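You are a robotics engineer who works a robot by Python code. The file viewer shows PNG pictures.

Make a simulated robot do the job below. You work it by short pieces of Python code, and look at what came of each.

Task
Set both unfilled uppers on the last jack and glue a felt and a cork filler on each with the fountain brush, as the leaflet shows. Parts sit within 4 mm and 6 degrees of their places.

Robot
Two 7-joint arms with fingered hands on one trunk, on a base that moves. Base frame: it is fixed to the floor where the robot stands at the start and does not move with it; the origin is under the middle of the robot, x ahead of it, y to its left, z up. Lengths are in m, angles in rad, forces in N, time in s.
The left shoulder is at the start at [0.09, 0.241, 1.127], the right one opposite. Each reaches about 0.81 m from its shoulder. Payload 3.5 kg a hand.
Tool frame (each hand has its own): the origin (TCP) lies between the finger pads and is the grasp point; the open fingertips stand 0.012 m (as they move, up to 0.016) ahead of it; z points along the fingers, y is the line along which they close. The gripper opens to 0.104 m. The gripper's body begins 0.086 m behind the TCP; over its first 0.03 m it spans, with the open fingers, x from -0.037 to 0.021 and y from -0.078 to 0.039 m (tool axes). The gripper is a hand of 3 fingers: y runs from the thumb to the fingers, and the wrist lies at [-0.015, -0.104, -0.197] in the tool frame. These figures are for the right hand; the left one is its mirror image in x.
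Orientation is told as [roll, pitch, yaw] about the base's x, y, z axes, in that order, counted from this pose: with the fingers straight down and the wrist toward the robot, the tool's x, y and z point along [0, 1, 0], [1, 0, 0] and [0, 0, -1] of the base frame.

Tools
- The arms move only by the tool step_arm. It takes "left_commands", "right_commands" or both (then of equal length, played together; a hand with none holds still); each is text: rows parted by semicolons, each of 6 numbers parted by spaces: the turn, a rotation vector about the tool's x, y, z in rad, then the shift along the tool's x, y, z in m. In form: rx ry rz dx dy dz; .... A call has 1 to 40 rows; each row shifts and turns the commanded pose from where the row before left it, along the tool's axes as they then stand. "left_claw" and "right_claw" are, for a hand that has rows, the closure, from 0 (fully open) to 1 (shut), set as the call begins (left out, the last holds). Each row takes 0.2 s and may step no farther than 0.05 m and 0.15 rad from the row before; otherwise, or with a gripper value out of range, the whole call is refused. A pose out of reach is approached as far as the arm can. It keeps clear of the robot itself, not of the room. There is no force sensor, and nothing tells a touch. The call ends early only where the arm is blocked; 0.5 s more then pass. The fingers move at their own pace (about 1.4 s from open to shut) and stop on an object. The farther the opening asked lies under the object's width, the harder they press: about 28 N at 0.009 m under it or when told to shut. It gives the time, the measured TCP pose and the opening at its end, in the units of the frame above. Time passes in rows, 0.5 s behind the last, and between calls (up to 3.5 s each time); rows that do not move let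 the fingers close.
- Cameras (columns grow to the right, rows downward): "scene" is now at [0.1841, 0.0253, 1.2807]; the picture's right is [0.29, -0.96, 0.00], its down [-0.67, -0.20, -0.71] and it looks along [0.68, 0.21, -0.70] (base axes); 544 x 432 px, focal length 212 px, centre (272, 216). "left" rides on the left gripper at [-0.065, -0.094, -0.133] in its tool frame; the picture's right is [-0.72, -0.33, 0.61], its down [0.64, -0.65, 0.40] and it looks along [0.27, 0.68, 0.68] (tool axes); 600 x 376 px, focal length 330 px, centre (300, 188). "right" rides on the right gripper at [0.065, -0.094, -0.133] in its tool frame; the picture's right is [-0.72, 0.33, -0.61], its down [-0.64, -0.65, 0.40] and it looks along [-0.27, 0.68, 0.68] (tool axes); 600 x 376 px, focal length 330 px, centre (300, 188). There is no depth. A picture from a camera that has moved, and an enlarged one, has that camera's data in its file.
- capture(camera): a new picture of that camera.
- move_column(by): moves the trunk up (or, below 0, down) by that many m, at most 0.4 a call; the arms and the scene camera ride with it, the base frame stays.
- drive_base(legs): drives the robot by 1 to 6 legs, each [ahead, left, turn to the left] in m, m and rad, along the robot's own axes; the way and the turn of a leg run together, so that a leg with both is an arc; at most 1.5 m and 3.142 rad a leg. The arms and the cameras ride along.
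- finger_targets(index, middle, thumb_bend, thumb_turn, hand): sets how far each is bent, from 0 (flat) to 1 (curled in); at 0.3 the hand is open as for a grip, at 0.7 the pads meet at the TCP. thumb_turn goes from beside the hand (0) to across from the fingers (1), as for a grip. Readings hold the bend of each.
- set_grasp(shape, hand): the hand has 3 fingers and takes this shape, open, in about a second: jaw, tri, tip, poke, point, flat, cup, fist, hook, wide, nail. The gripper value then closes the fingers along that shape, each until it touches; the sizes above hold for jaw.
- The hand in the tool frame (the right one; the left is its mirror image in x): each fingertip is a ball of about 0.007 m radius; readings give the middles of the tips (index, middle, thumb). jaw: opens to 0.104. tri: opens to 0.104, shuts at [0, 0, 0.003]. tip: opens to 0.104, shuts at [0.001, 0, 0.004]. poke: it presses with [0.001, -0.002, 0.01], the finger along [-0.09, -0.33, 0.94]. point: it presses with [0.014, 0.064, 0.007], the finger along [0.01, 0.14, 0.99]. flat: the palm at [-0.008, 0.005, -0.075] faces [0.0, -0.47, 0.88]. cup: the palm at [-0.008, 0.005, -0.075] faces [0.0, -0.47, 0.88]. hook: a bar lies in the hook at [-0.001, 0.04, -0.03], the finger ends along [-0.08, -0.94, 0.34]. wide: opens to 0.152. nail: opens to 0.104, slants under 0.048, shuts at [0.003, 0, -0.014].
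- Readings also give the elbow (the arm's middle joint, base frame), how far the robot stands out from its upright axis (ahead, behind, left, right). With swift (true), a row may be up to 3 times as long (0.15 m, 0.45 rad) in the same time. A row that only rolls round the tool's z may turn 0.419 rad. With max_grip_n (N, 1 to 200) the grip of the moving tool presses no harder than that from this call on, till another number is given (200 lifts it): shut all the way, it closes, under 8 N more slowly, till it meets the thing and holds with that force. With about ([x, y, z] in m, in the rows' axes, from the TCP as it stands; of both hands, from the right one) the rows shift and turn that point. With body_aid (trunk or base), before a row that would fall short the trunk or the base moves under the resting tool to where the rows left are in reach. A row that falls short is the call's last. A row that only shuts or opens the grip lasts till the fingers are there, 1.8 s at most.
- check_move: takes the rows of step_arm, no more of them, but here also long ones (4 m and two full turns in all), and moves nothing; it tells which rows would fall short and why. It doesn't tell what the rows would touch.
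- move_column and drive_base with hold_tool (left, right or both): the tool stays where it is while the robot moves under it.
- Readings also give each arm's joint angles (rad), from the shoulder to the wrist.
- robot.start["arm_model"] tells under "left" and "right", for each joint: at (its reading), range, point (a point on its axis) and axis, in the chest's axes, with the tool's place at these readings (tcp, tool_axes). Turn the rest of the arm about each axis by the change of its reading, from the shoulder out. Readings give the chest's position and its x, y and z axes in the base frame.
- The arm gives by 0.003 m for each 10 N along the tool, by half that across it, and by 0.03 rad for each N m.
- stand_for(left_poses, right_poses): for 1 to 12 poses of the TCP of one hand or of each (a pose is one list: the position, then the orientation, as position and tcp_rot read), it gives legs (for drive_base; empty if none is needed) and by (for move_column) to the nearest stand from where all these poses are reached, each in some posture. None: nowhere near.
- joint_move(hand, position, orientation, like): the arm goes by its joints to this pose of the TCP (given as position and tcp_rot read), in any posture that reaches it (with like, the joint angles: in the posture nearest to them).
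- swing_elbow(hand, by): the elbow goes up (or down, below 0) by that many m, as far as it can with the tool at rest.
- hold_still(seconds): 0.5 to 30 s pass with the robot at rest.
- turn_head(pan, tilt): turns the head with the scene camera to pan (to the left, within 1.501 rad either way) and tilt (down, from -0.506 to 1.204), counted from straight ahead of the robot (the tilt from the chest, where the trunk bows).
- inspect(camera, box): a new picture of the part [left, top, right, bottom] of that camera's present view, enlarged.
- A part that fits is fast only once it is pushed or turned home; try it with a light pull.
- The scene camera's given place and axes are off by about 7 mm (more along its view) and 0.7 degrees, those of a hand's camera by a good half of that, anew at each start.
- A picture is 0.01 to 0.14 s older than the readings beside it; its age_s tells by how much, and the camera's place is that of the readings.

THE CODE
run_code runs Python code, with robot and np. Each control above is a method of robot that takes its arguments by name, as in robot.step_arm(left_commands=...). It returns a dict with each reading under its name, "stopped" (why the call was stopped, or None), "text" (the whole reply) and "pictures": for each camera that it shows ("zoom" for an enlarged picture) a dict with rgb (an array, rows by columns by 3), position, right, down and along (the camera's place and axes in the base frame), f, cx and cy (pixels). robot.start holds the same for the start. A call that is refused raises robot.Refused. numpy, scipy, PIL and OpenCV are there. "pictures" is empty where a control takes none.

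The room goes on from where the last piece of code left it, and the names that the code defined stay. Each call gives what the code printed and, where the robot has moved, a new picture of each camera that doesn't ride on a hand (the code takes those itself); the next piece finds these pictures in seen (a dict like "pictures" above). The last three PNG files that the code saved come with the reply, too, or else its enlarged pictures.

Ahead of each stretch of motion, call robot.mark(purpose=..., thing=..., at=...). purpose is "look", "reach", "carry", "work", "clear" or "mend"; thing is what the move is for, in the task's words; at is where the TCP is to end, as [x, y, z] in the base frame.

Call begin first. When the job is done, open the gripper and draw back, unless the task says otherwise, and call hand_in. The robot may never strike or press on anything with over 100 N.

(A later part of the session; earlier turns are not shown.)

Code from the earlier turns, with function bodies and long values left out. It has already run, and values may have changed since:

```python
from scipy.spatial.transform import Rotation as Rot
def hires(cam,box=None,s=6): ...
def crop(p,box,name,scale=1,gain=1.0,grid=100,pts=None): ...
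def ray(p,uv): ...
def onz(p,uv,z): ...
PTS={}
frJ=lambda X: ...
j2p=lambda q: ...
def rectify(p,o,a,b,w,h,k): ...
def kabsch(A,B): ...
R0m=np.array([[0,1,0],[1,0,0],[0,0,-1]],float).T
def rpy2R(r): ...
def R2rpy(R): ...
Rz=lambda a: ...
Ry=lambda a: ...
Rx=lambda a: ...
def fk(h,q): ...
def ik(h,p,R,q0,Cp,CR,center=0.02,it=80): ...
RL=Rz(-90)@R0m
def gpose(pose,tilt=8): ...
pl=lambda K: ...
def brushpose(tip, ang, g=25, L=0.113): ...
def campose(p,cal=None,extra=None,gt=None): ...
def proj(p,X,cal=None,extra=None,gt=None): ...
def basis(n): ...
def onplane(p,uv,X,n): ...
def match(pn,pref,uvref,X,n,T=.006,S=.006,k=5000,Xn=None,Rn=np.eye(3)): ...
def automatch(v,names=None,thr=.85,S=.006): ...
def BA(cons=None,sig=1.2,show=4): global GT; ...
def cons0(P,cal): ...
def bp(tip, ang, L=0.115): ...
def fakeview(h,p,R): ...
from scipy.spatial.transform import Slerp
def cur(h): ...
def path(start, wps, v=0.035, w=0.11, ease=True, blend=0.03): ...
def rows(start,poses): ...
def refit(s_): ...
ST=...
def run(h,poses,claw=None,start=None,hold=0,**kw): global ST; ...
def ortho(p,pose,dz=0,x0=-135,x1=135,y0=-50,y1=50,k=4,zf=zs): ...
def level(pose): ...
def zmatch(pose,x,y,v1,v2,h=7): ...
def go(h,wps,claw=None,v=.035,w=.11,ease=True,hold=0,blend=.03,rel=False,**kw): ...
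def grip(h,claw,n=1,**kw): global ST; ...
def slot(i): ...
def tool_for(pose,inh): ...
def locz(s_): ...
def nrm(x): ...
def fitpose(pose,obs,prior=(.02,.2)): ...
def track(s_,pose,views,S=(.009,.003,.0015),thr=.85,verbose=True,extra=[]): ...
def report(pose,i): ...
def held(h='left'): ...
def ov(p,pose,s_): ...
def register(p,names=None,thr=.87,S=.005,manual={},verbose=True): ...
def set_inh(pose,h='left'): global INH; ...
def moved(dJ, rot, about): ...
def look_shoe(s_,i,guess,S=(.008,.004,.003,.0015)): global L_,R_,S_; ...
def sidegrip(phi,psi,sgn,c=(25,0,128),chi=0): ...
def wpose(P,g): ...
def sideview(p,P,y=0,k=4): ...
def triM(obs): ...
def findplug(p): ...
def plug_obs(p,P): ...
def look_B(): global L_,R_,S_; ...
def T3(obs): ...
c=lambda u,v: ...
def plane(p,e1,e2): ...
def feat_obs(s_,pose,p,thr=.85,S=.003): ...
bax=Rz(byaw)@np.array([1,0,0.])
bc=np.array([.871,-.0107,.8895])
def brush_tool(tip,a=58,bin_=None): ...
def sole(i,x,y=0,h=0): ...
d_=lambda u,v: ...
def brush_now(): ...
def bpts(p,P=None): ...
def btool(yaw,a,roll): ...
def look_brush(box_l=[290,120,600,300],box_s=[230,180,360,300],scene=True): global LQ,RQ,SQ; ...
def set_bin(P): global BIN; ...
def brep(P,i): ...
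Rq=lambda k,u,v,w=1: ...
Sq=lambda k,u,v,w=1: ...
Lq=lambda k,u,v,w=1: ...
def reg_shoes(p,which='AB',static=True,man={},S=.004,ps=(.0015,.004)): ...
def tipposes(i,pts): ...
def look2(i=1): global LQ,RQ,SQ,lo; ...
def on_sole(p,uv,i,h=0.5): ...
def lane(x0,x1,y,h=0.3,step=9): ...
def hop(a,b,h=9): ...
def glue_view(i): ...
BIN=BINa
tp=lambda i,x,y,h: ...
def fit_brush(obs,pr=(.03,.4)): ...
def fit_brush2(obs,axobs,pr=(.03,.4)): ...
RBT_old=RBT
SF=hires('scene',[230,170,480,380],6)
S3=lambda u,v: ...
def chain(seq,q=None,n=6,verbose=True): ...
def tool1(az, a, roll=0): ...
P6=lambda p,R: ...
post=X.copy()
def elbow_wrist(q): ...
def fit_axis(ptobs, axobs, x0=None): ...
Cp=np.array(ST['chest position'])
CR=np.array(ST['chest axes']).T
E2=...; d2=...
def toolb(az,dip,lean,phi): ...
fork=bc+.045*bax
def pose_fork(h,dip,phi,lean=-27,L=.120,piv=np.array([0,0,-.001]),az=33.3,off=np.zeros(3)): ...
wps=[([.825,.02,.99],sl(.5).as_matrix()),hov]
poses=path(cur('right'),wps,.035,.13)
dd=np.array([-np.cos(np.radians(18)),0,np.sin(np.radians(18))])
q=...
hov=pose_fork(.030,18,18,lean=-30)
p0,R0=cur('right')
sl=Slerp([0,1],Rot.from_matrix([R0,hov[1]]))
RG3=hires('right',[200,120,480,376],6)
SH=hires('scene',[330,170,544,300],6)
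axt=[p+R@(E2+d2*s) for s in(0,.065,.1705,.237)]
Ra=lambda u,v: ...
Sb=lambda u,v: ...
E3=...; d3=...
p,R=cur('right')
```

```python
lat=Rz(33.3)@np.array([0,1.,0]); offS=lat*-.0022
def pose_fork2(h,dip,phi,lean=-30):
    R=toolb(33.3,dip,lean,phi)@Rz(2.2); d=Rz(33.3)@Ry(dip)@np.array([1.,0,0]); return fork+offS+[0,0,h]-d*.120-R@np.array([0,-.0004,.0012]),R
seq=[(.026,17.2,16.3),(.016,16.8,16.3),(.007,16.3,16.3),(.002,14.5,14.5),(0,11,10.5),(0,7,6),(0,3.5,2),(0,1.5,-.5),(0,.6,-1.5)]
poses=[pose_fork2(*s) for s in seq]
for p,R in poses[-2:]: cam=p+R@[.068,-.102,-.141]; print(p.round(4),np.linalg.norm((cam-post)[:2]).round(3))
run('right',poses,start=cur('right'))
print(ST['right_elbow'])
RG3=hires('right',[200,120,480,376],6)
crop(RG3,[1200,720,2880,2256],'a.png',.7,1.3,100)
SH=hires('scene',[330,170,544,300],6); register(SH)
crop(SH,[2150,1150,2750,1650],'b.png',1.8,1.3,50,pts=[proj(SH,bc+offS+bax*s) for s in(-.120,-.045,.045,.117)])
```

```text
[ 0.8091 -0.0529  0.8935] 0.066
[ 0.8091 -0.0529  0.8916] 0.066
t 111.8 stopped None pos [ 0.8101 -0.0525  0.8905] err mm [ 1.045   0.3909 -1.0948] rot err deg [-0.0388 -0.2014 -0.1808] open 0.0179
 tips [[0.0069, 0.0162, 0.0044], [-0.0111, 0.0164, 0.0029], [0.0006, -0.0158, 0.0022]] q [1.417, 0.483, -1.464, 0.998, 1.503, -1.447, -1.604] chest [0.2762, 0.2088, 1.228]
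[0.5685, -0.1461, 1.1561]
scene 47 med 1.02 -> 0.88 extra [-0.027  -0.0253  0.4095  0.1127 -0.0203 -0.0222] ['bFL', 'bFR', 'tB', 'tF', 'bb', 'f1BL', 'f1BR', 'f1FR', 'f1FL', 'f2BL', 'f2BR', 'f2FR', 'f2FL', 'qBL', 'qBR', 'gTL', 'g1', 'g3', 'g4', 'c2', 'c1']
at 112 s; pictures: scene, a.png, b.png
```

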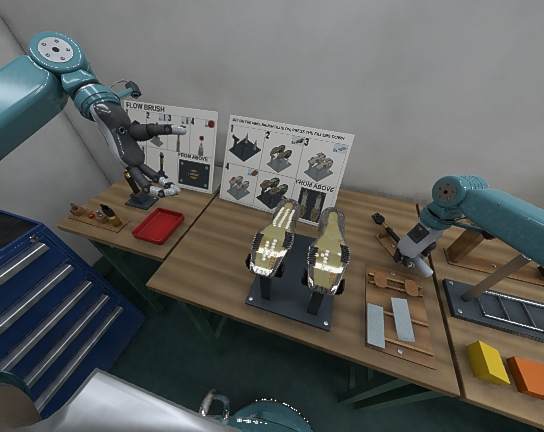

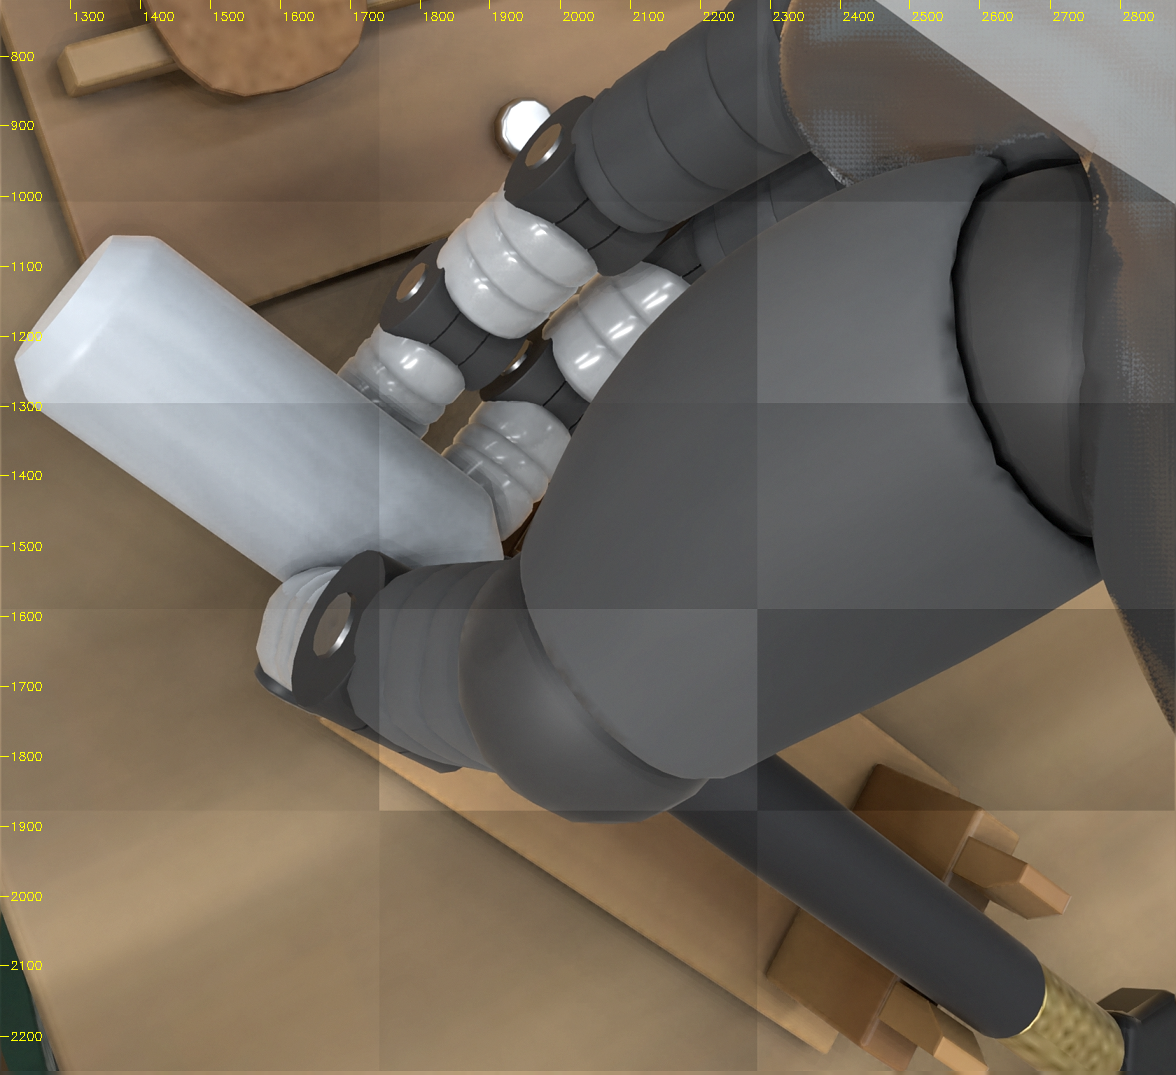

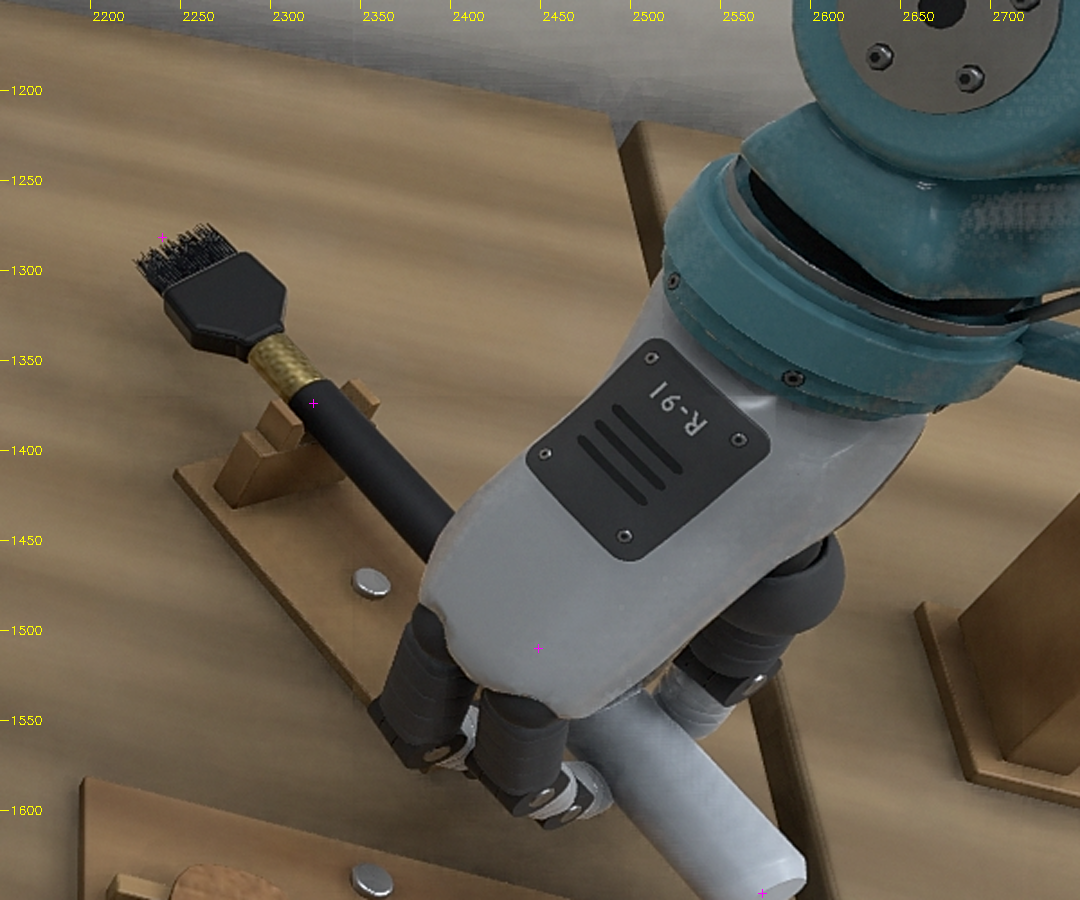

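```python
p0,R0=cur('right')
Rg2=Rz(33.3)@RL; pg2=bc+offS+bax*.002+[0,0,.003]
wps=[(p0-R0[:,2]*.03,R0),([.815,-.02,.965],tool1(20,0,-20)),([.84,0,.985],tool1(-40,0,-8)),([.865,-.005,.98],tool1(-100,0,0)),(pg2+[0,0,.055],tool1(-140,0,0)),(pg2+[0,0,.028],Rg2)]
poses=path(cur('right'),wps,.035,.145)
q=np.array(ST['right_joint angles'])
for p,R in poses[::2]:
    q,e,m=ik('right',p,R,q,Cp,CR); cam=p+R@[.068,-.102,-.141]; print(p.round(3),'cam',cam.round(3),np.linalg.norm((cam-post)[:2]).round(3),round(e,4),round(m,2))
print(len(poses),max(Rot.from_matrix(a[1].T@b[1]).magnitude() for a,b in zip(poses,poses[1:])))
print(robot.check_move(right_commands=rows(cur('right'),poses))['text'])
```

```text
[ 0.806 -0.046  0.904] cam [ 0.758 -0.094  1.078] 0.072 0.0 0.55
[ 0.813 -0.024  0.954] cam [ 0.765 -0.089  1.123] 0.079 0.0 0.48
[ 0.821 -0.015  0.97 ] cam [ 0.756 -0.078  1.133] 0.087 0.0 0.53
[ 0.827 -0.01   0.975] cam [ 0.745 -0.062  1.134] 0.102 0.0 0.61
[ 0.834 -0.005  0.98 ] cam [ 0.738 -0.042  1.136] 0.122 0.0 0.7
[ 0.84  -0.001  0.984] cam [ 0.735 -0.018  1.138] 0.145 0.0 0.79
[ 0.847 -0.001  0.984] cam [0.736 0.009 1.133] 0.173 0.0 0.85
[ 0.853 -0.003  0.982] cam [0.744 0.036 1.128] 0.2 0.0 0.86
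[ 0.86  -0.004  0.981] cam [0.76  0.062 1.124] 0.227 0.0 0.8
[ 0.866 -0.006  0.976] cam [0.783 0.085 1.117] 0.252 0.0 0.69
[ 0.869 -0.008  0.964] cam [0.815 0.102 1.105] 0.276 0.0 0.58
[ 0.873 -0.011  0.949] cam [0.851 0.11  1.09 ] 0.295 0.0 0.48
[ 0.874 -0.011  0.92 ] cam [0.875 0.111 1.062] 0.306 0.0 0.44
25 0.13935932003107912
every row is in reach
right fingertips at the last pose, as now bent (base frame): [[0.889, -0.021, 0.916], [0.874, -0.031, 0.917], [0.865, 0.002, 0.918]]
at 112 s; pictures: scene
```

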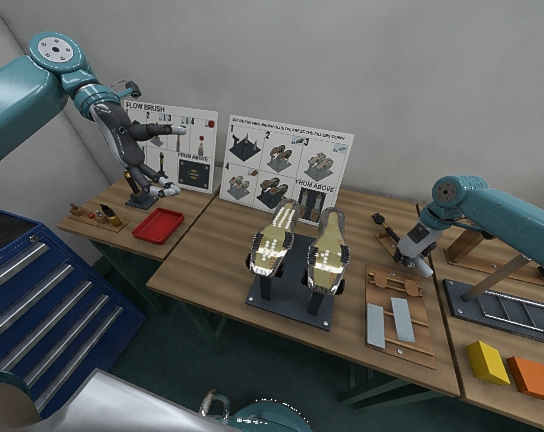

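```python
grip('right',.63)
robot.mark(purpose='reach',thing='fountain brush',at=pg2.tolist())
run('right',path(cur('right'),wps,.035,.145),start=cur('right'))
RH=hires('right',None,3); SH=hires('scene',[330,170,470,300],6); register(SH)
axp=[bc+offS+bax*s for s in(-.120,-.045,0,.045,.117)]
crop(RH,[0,0,1800,1128],'a.png',.7,1.3,200,pts=[proj(RH,x) for x in axp])
crop(SH,[2150,1150,2750,1750],'b.png',1.7,1.3,50,pts=[proj(SH,x) for x in axp])
```

```text
t 113.2 None pos [0.8099, -0.0528, 0.8904] [0.019, 0.526, 2.115] open 0.0383 tips [[0.0059, 0.0264, 0.0041], [-0.0106, 0.0266, 0.0043], [0.0001, -0.0267, 0.0024]] [0.55, 0.56, 0.55, 1.0]
t 118.7 stopped None pos [ 0.8736 -0.0112  0.9196] err mm [-0.2795  0.2407 -0.9   ] rot err deg [-0.3189 -0.1406 -0.0803] open 0.0389
 tips [[0.0059, 0.0264, 0.0041], [-0.0106, 0.0266, 0.0043], [0.0001, -0.0267, 0.0024]] q [1.401, 0.314, -1.438, 1.066, 0.675, -1.597, 1.754] chest [0.2763, 0.2087, 1.2276]
scene 47 med 1.01 -> 0.91 extra [-0.0509 -0.0152  0.4061  0.1249 -0.0332  0.0707] ['bFL', 'bFR', 'tB', 'tF', 'bb', 'f1BL', 'f1BR', 'f1FR', 'f1FL', 'f2BL', 'f2BR', 'f2FR', 'f2FL', 'qBL', 'qBR', 'gTL', 'g1', 'g3', 'g4', 'c2', 'c1']
at 119 s; pictures: scene, a.png, b.png
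```

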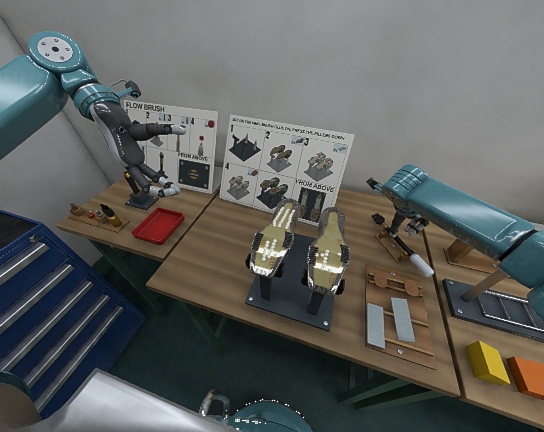

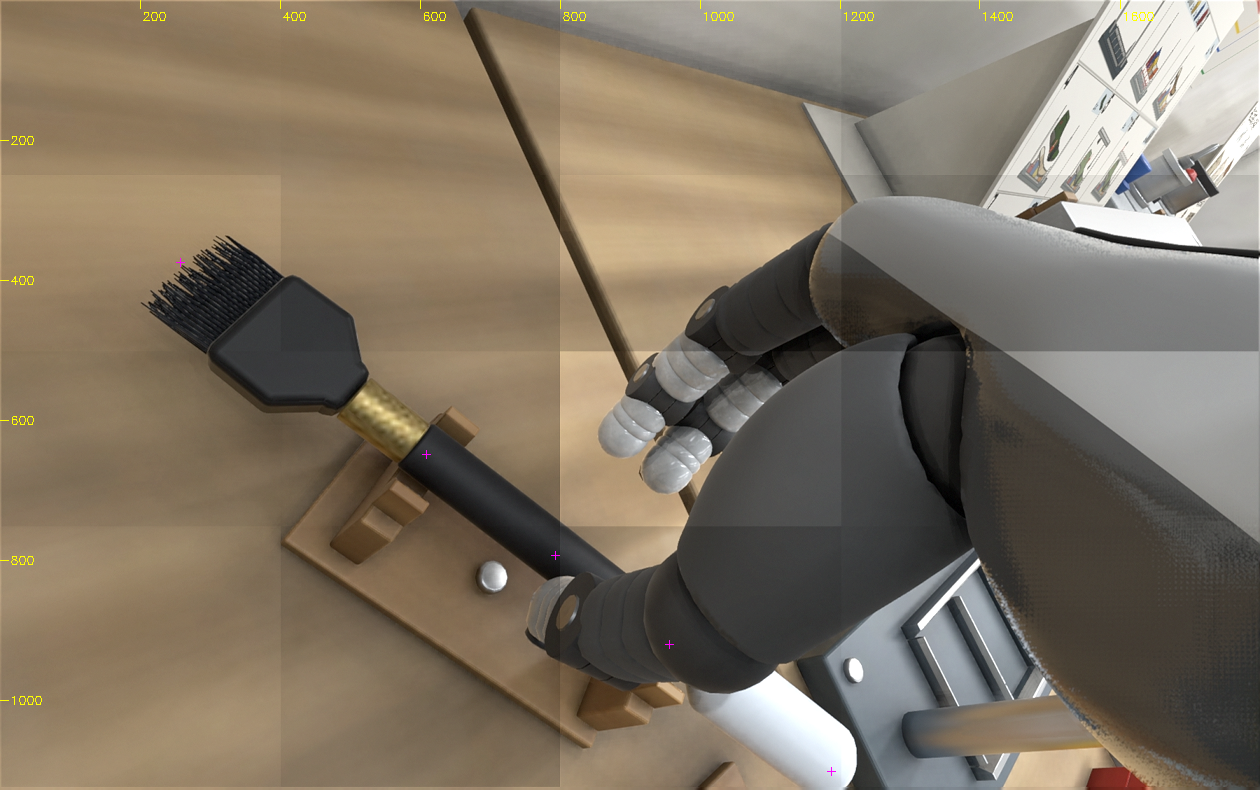

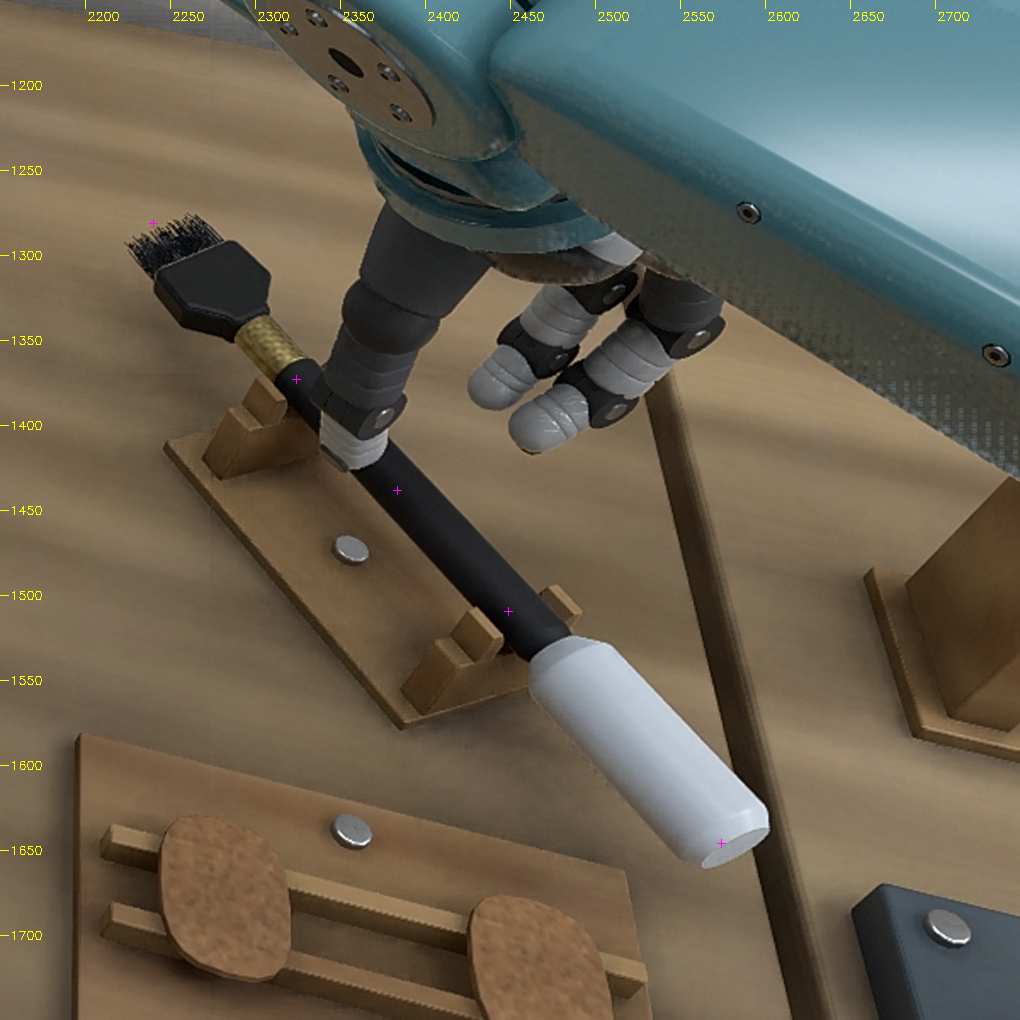

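```python
def plane_of(v,uv1,uv2):
    o,a=ray(v,uv1); _,b=ray(v,uv2); n=np.cross(a,b); return o,n/np.linalg.norm(n)
def lat_at(pl,s,z): # lateral place of the axis at along s and height z
    o,n=pl; X=bc+bax*s; X=np.array([X[0],X[1],z]); return -((X-o)@n)/(lat@n)*1000
pls={'RH':plane_of(RH,(415/.7,444/.7),(610/.7,584/.7)),'RG3':plane_of(RG3,Ra(724,783),Ra(1020,1001)),'SH':plane_of(SH,(2150+293/1.7,1150+368/1.7),(2150+550/1.7,1150+643/1.7))}
for z in(.888,.890,.892,.894): print(z,{k:[round(lat_at(v,s,z),1) for s in(0,.045)] for k,v in pls.items()})
# fork block height from its vertical edge
for foot,top in(((485,423),(524,333)),((845,840),(905,757)),((800,795),(862,708))):
    A=onz(SF,S3(*foot),.855); o,d=ray(SF,S3(*top)); t=((A-o)[:2]@d[:2])/(d[:2]@d[:2]); print('block top',o+d*t)
# right camera against landmarks
for k,uv in(('bb',(493/.7,576/.7)),): print(k,proj(RH,PTS[k]),uv)
c_=onz(SF,S3(412,388),.855); print(proj(RH,c_),(284/.7,541/.7))
c_=onz(SF,S3(805,858),.855); print(proj(RH,c_),(590/.7,743/.7))
```

```text
0.888 {'RH': [np.float64(-5.8), np.float64(-3.7)], 'RG3': [np.float64(-2.4), np.float64(-2.4)], 'SH': [np.float64(-6.4), np.float64(-5.9)]}
0.89 {'RH': [np.float64(-4.6), np.float64(-2.5)], 'RG3': [np.float64(-2.5), np.float64(-2.6)], 'SH': [np.float64(-4.4), np.float64(-4.0)]}
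0.892 {'RH': [np.float64(-3.4), np.float64(-1.3)], 'RG3': [np.float64(-2.7), np.float64(-2.8)], 'SH': [np.float64(-2.5), np.float64(-2.0)]}
0.894 {'RH': [np.float64(-2.2), np.float64(-0.1)], 'RG3': [np.float64(-2.9), np.float64(-2.9)], 'SH': [np.float64(-0.5), np.float64(-0.1)]}
block top [0.8959 0.024  0.8783]
block top [ 0.8202 -0.0278  0.878 ]
block top [ 0.8273 -0.0219  0.8791]
bb [707.9935 819.6542] (704.2857142857143, 822.8571428571429)
[446.8744 791.0355] (405.7142857142857, 772.8571428571429)
[ 845.5124 1068.589 ] (842.8571428571429, 1061.4285714285716)
at 119 s; pictures: none, as the robot has not moved
```

```python
RZ=hires('right',[130,170,260,290],6); crop(RZ,[780,1020,1560,1740],'a.png',1.5,1.5,100)
crop(SH,[2360,1450,2520,1590],'b.png',7,1.6,20)
crop(RG3,[2200,1750,2880,2256],'c.png',1.7,1.5,100)
```

```text
at 119 s; pictures: a.png, b.png, c.png
```

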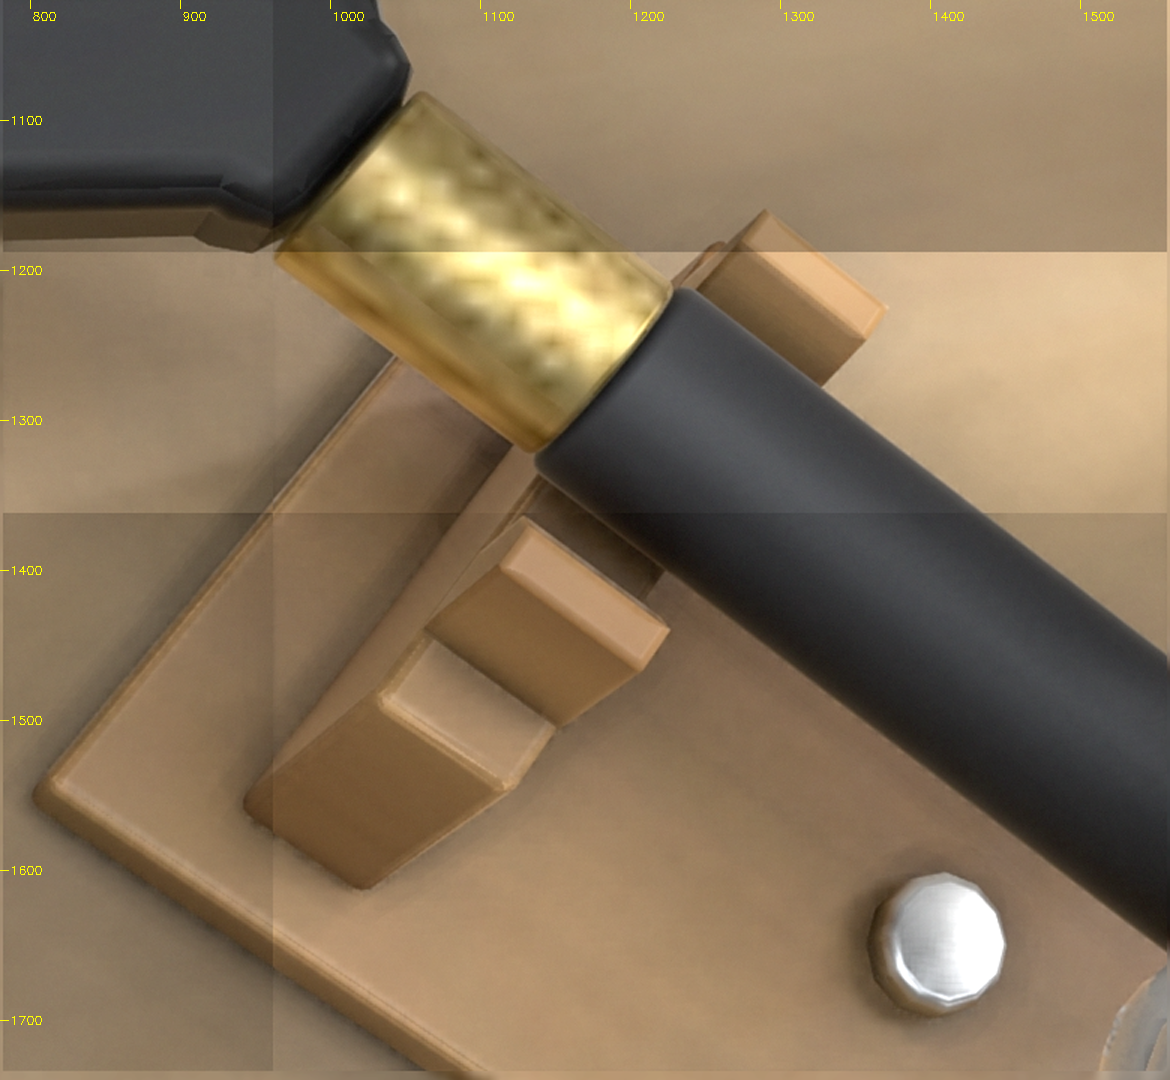

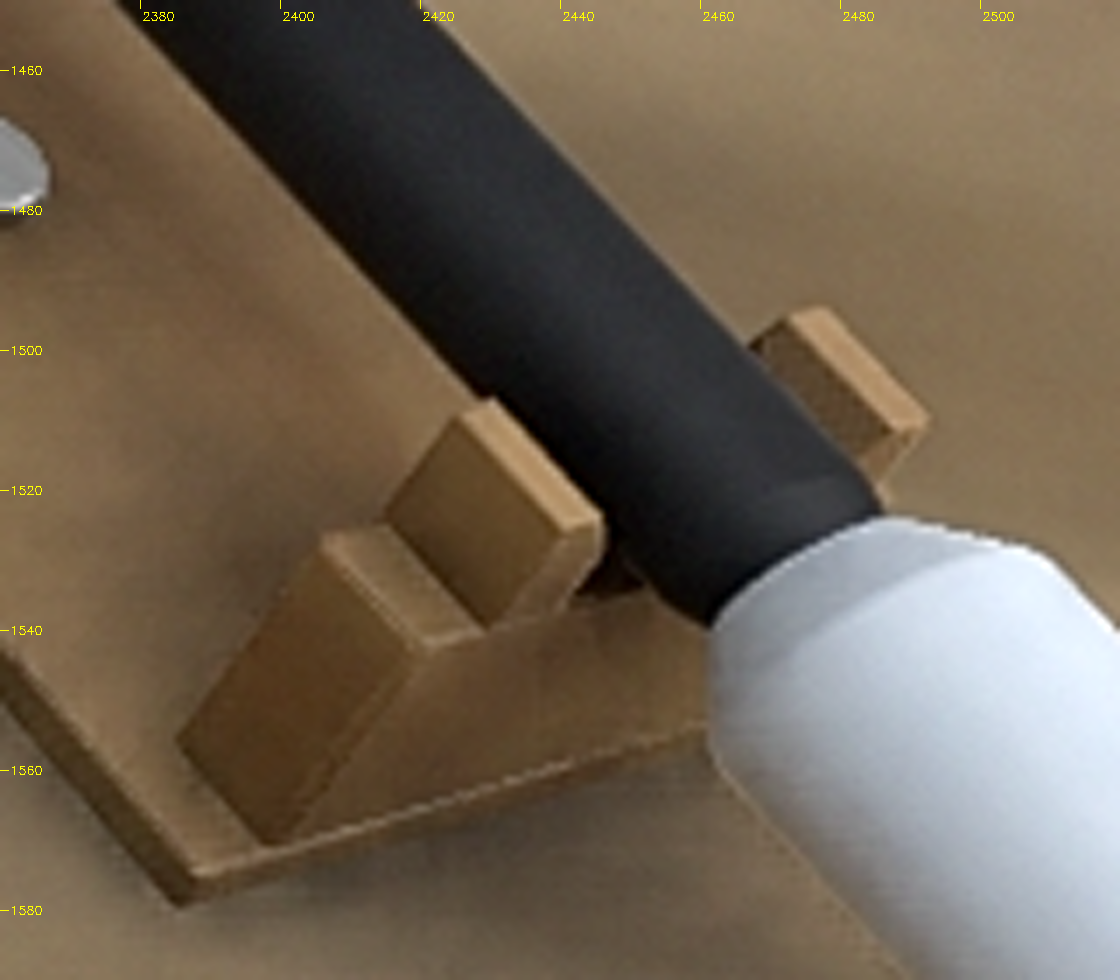

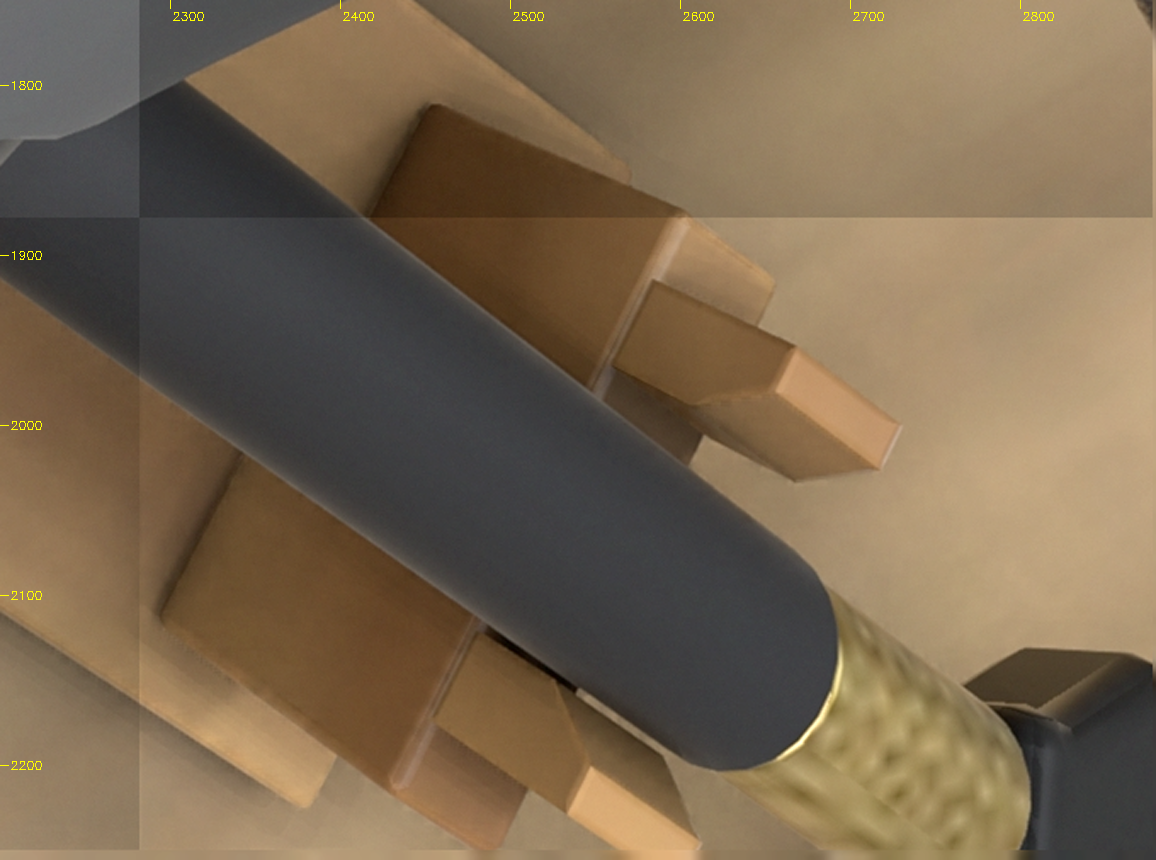

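```python
Za=lambda u,v:(RZ,(780+u/1.5,1020+v/1.5)); Ga=lambda u,v:(RG3,(2200+u/1.7,1750+v/1.7)); Fa=lambda u,v:(SF,S3(u,v))
feat={'blk FL':[Za(510,790),Ga(683,215),Fa(524,333)],'blk BL':[Za(380,698),Ga(775,283),Fa(497,296)],'foot FL':[Za(362,888),Ga(435,103),Fa(485,423)],
'hornL of':[Za(641,669),Ga(795,345),Fa(585,284)],'hornL ob':[Za(503,567),Ga(901,425),Fa(545,243)],'hornR of':[Za(887,308),Ga(568,812),Fa(728,248)]}
for k,o in feat.items():
    print(k,[(((T3(x)[0]-bc)@Rz(33.3))*1000).round(1).tolist() for x in(o,o[:2],[o[0],o[2]],o[1:])],T3(o)[1])
# handle's width
for v,a,b,X in((RZ,Za(665,572)[1],Za(800,368)[1],bc+bax*.04),(RG3,Ga(340,522)[1],Ga(485,305)[1],bc+bax*.03)):
    da=ray(v,a)[1]; db_=ray(v,b)[1]; n1=np.cross(bax,da); n2=np.cross(bax,db_); ang=np.arccos(n1@n2/np.linalg.norm(n1)/np.linalg.norm(n2)); o=ray(v,a)[0]; r=X-o; r-=bax*(r@bax); print('dia',2*np.sin(ang/2)*np.linalg.norm(r)*1000)
```

```text
blk FL [[37.7, 18.1, -8.8], [37.6, 18.2, -9.3], [38.0, 18.2, -8.1], [37.5, 18.3, -8.6]] [2.5, 8.2, 1.1]
blk BL [[46.5, 18.1, -8.5], [46.8, 18.4, -9.3], [46.8, 17.7, -8.4], [45.5, 18.3, -7.5]] [7.7, 8.9, 1.8]
foot FL [[37.2, 17.9, -32.1], [37.8, 18.3, -33.3], [37.6, 17.2, -32.5], [35.6, 18.2, -30.5]] [11.2, 8.4, 2.5]
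hornL of [[37.0, 13.2, 3.7], [37.5, 13.6, 2.9], [37.4, 12.4, 3.3], [35.5, 13.5, 5.0]] [10.3, 9.9, 2.4]
hornL ob [[46.9, 13.4, 3.8], [47.2, 13.7, 3.2], [47.2, 12.8, 3.5], [45.8, 13.7, 4.7]] [7.9, 7.8, 1.7]
hornR of [[37.4, -16.7, 3.5], [37.8, -16.4, 3.1], [37.7, -17.8, 2.6], [36.1, -16.2, 4.6]] [6.7, 7.9, 1.8]
dia 14.387929854658864
dia 15.021681575850057
at 119 s; pictures: none, as the robot has not moved
```

```python
axis0=bc+lat*-.0045+bax*.002; axis0[2]=.8882
pg2=axis0+[0,0,.003]
go('right',[(pg2,Rg2)],v=.014,claw=.72)
p,R=cur('right'); print('axis in tool',R.T@(axis0-p)*1000)
RH2=hires('right',[20,20,420,376],3); crop(RH2,[60,60,1260,1128],'a.png',.9,1.3,100,pts=[proj(RH2,axis0+bax*s) for s in(0,.02,.045,.115)])
```

```text
t 119.9 stopped None pos [ 0.8763 -0.0134  0.8907] err mm [ 1.1578 -0.0369 -0.5   ] rot err deg [ 0.1916  0.1258 -0.0228] open 0.0291
 tips [[0.006, 0.0208, 0.0037], [-0.0109, 0.0216, 0.0025], [0.0001, -0.0223, 0.0029]] q [1.374, 0.295, -1.478, 0.997, 0.686, -1.518, 1.766] chest [0.2763, 0.2088, 1.2277]
axis in tool [-0.9477 -0.6561  2.5026]
at 120 s; pictures: scene, a.png
```

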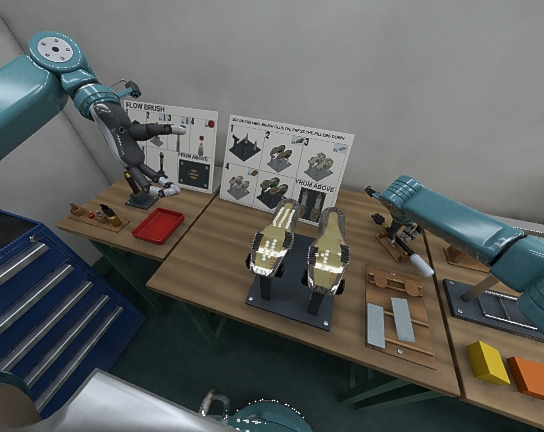

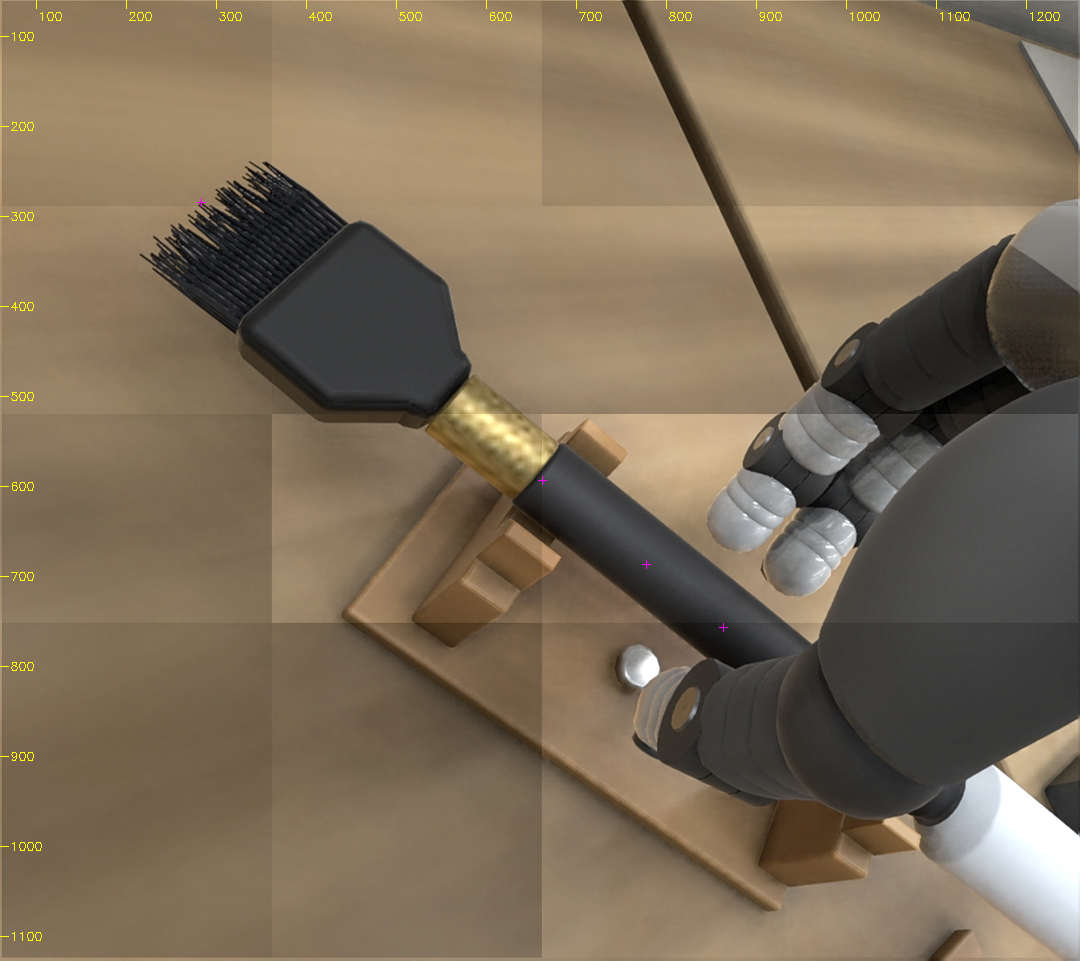

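```python
grip('right',.94)
RHa=hires('right',[20,20,420,376],3)
robot.mark(purpose='carry',thing='fountain brush',at=[.86,-.005,.97])
p0,R0=cur('right'); pg2,Rg2m=p0.copy(),R0.copy()
go('right',[(p0+[0,0,.035],Rg2),([.862,-.006,.975],Rz(10)@Rg2)],v=.028)
RQ=hires('right',[20,20,420,376],3); crop(RQ,[60,60,1260,1128],'a.png',.9,1.3,100)
SQ=hires('scene',[330,140,480,280],6); register(SQ); crop(SQ,[2000,950,2880,1680],'b.png',1.3,1.3,100)
crop(RHa,[60,60,1260,1128],'c.png',.9,1.3,100)
```

```text
t 121.2 None pos [0.876, -0.0132, 0.8908] [0.002, 0.004, -0.99] open 0.0104 tips [[0.0067, 0.0104, 0.0032], [-0.0113, 0.0112, 0.0035], [-0.0006, -0.0133, 0.0023]] [0.68, 0.67, 0.65, 1.0]
t 122.6 stopped None pos [ 0.862  -0.0068  0.9769] err mm [ 0.  -0.8  1.9] rot err deg [-0.0485 -0.2823  0.1762] open 0.0108
 tips [[0.0058, 0.012, 0.0043], [-0.0118, 0.0122, 0.0043], [-0.0006, -0.0133, 0.0023]] q [1.494, 0.445, -1.445, 1.325, 0.749, -1.635, 1.66] chest [0.2762, 0.2087, 1.2279]
scene 46 med 1.07 -> 0.88 extra [-0.0508  0.0292  0.4387  0.1458 -0.1035  0.0082] ['bFL', 'bFR', 'tB', 'tF', 'bb', 'f1BL', 'f1BR', 'f1FR', 'f1FL', 'f2BL', 'f2BR', 'f2FR', 'f2FL', 'qBL', 'qBR', 'gTL', 'g1', 'g3', 'g4', 'c2']
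at 123 s; pictures: scene, a.png, b.png, c.png
```

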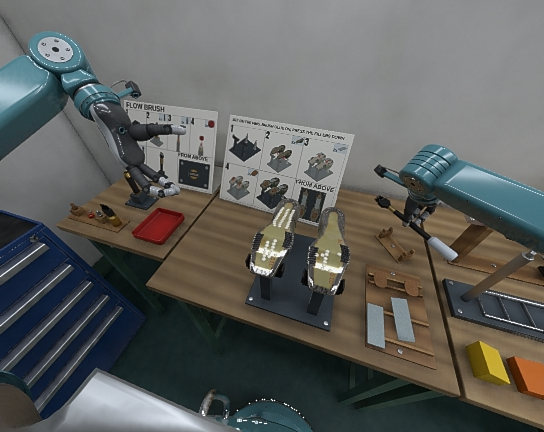

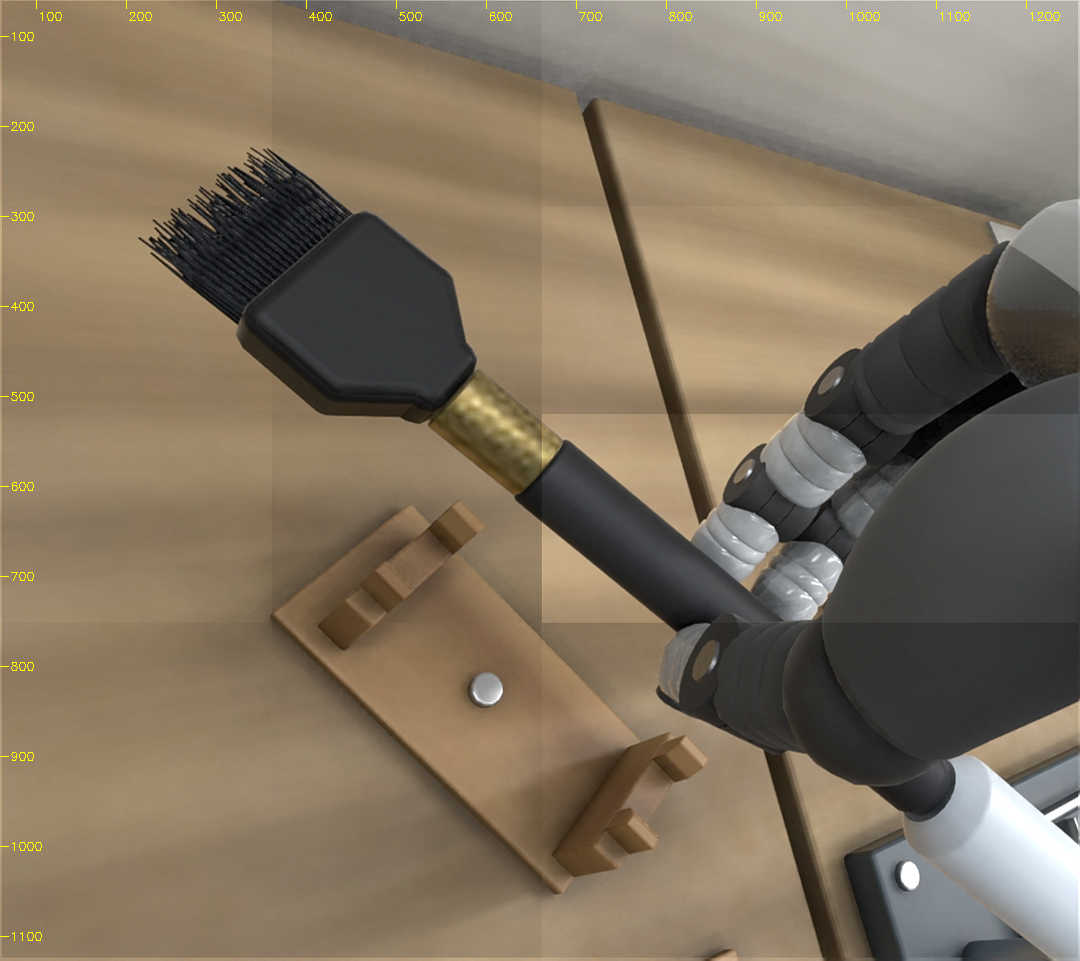

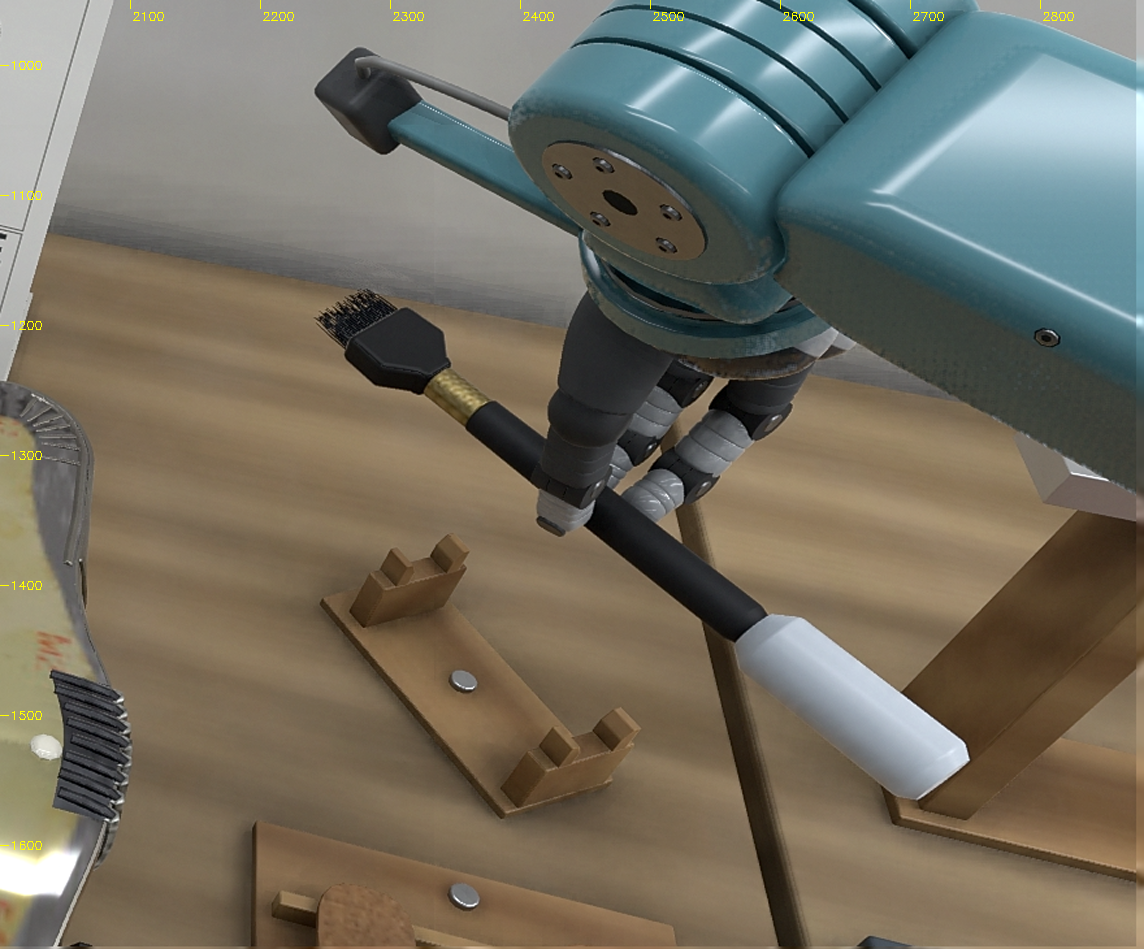

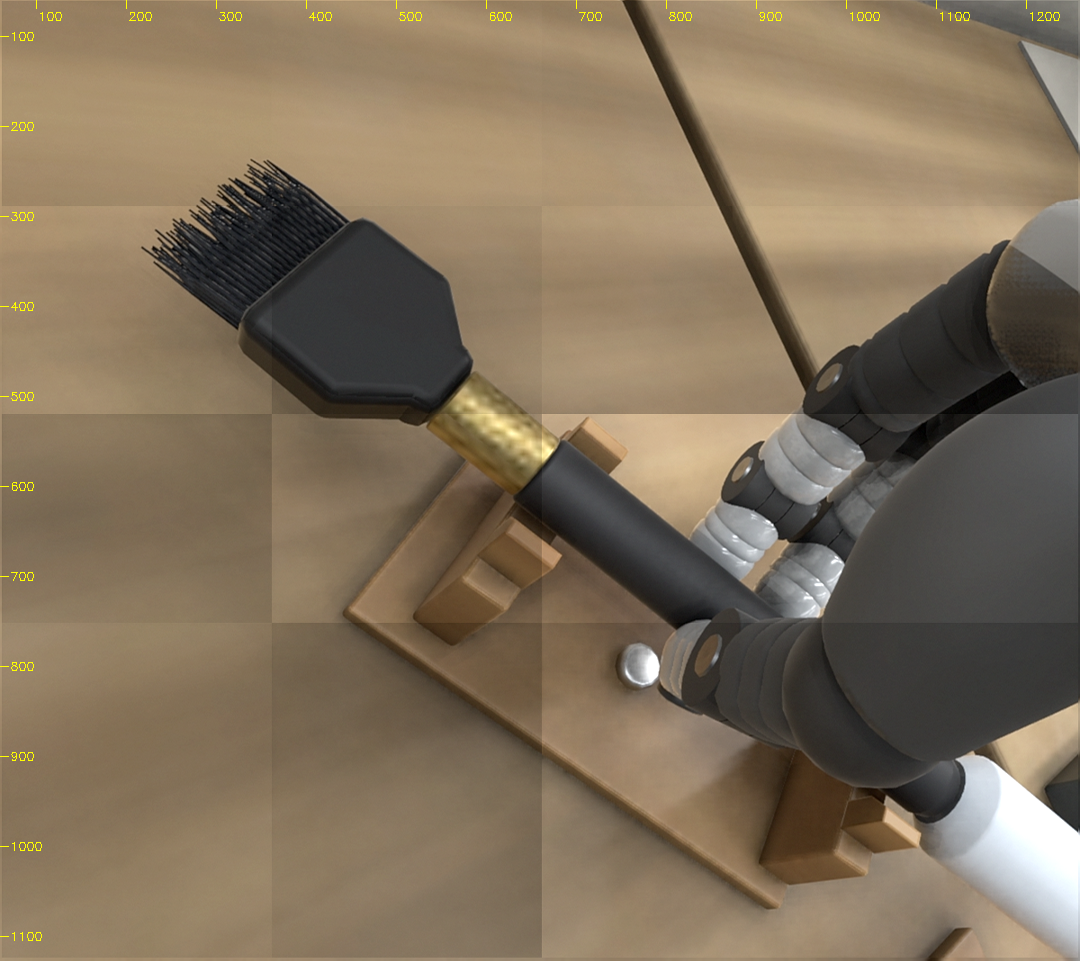

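```python
p,R=cur('right')
Pb=(Rz(43.3)@Rx(-18),p+R@np.array([.114,0,.003])); set_bin(Pb)
Ra=lambda u,v:(60+u/.9,60+v/.9); Sb=lambda u,v:(2000+u/1.3,950+v/1.3)
obs=[(RQ,'tipL',Ra(145,243),.5),(RQ,'tipR',Ra(264,151),.5),(RQ,'hL',Ra(246,313),1),(RQ,'hR',Ra(361,214),1),(RQ,'fer',Ra(541.5,467.5),1),
     (SQ,'tipL',Sb(317,318),.5),(SQ,'tipR',Sb(371,290),.5),(SQ,'hL',Sb(349,341),1),(SQ,'hR',Sb(406,309),1),(SQ,'fer',Sb(481,414),1),(SQ,'end',Sb(943,779),.7)]
ax=[(RQ,Ra(688,582),1),(RQ,Ra(900,772),1),(SQ,Sb(750,625),1)]
Pb=fit_brush2(obs,ax); set_bin(Pb); print(BIN); d=BIN[0][:,0]; print('axis at x=0',(BIN[1]-d*BIN[1][0]/d[0])*1000,'euler',np.degrees(Rot.from_matrix(Pb[0]).as_euler('xyz')))
BINfit=BIN
q0=np.array(ST['right_joint angles']); Cp=np.array(ST['chest position']); CR=np.array(ST['chest axes']).T
for a in(42,48):
    _,RBT=brush_tool(sole(-1,-80,-6,3),a); print(a,R2rpy(RBT),R2rpy(RBT_old))
    seq=[('v1',[.85,0,1.05],btool(75,5,-15)),('v2',[.77,.09,1.14],btool(140,28,-6))]+[('b',*tp(-1,x,0,0)) for x in(-85,-55,-9,72)]
    chain(seq); t=tp(-1,-85,0,0)[0]; print('wrist',t+RBT@[-0.015,-0.104,-0.197],'cam',t+RBT@[0.065,-0.094,-0.133])
```

```text
res [ 0.9 -0.9  1.8  0.2 -0.7  0.3  1.  -0.4 -0.6 -0.  -0.1  0.1 -1.1  0.2  0.5 -0.2 -0.7 -0.4  0.2  0.1  0.6 -0.2 -2.9  0.6 -0.5] shift [-1.5542 -1.4675  2.7849] rot [4.2295 2.0046 0.0964] cam [ 0.1387 -1.784   0.0538]
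(array([[ 0.9998,  0.0075, -0.021 ],
       [ 0.0025, -0.9731, -0.2304],
       [-0.0222,  0.2303, -0.9729]]), array([0.1119, 0.    , 0.0002]))
axis at x=0 [ 0.     -0.2692  2.692 ] euler [-13.5474  -1.4441  43.3403]
42 [-0.7685  0.1738  1.395 ] [-0.66   0.149  1.343]
v1 [0.85 0.   1.05] [ 1.72  0.59 -1.57  1.55  0.93 -1.45  1.21] err 0.0 worst 0.0 margin 0.55 0.46
v2 [0.77 0.09 1.14] [ 1.93  0.58 -1.53  1.88  1.18 -1.38  0.33] err 0.0 worst 0.0 margin 0.62 0.56
b [0.698 0.196 1.109] [ 1.82  0.45 -1.52  2.18  0.94 -1.3   0.12] err 0.0 worst 0.0 margin 0.34 0.34
b [0.728 0.195 1.114] [ 1.78  0.45 -1.48  2.07  0.96 -1.27 -0.  ] err 0.0 worst 0.0 margin 0.44 0.35
b [0.774 0.194 1.11 ] [ 1.7   0.43 -1.42  1.9   0.96 -1.22 -0.17] err 0.0 worst 0.0 margin 0.61 0.47
b [0.855 0.191 1.092] [ 1.57  0.33 -1.31  1.55  0.95 -1.12 -0.47] err 0.0 worst 0.0 margin 0.73 0.67
wrist [0.5602 0.1429 1.277 ] cam [0.546  0.1376 1.1752]
48 [-0.8732  0.1567  1.3778] [-0.66   0.149  1.343]
v1 [0.85 0.   1.05] [ 1.72  0.59 -1.57  1.55  0.93 -1.45  1.21] err 0.0 worst 0.0 margin 0.55 0.46
v2 [0.77 0.09 1.14] [ 1.93  0.58 -1.53  1.88  1.18 -1.38  0.33] err 0.0 worst 0.0 margin 0.62 0.56
b [0.689 0.196 1.117] [ 1.85  0.44 -1.56  2.26  0.83 -1.35  0.2 ] err 0.0 worst 0.0 margin 0.25 0.25
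b [0.719 0.195 1.122] [ 1.8   0.45 -1.51  2.16  0.83 -1.31  0.08] err 0.0 worst 0.0 margin 0.35 0.27
b [0.765 0.194 1.119] [ 1.7   0.44 -1.44  2.    0.82 -1.25 -0.09] err 0.0 worst 0.0 margin 0.51 0.38
b [0.846 0.192 1.1  ] [ 1.55  0.36 -1.31  1.67  0.8  -1.13 -0.39] err 0.0 worst 0.0 margin 0.77 0.56
wrist [0.5349 0.1434 1.2699] cam [0.5315 0.1379 1.1672]
at 123 s; pictures: none, as the robot has not moved
```

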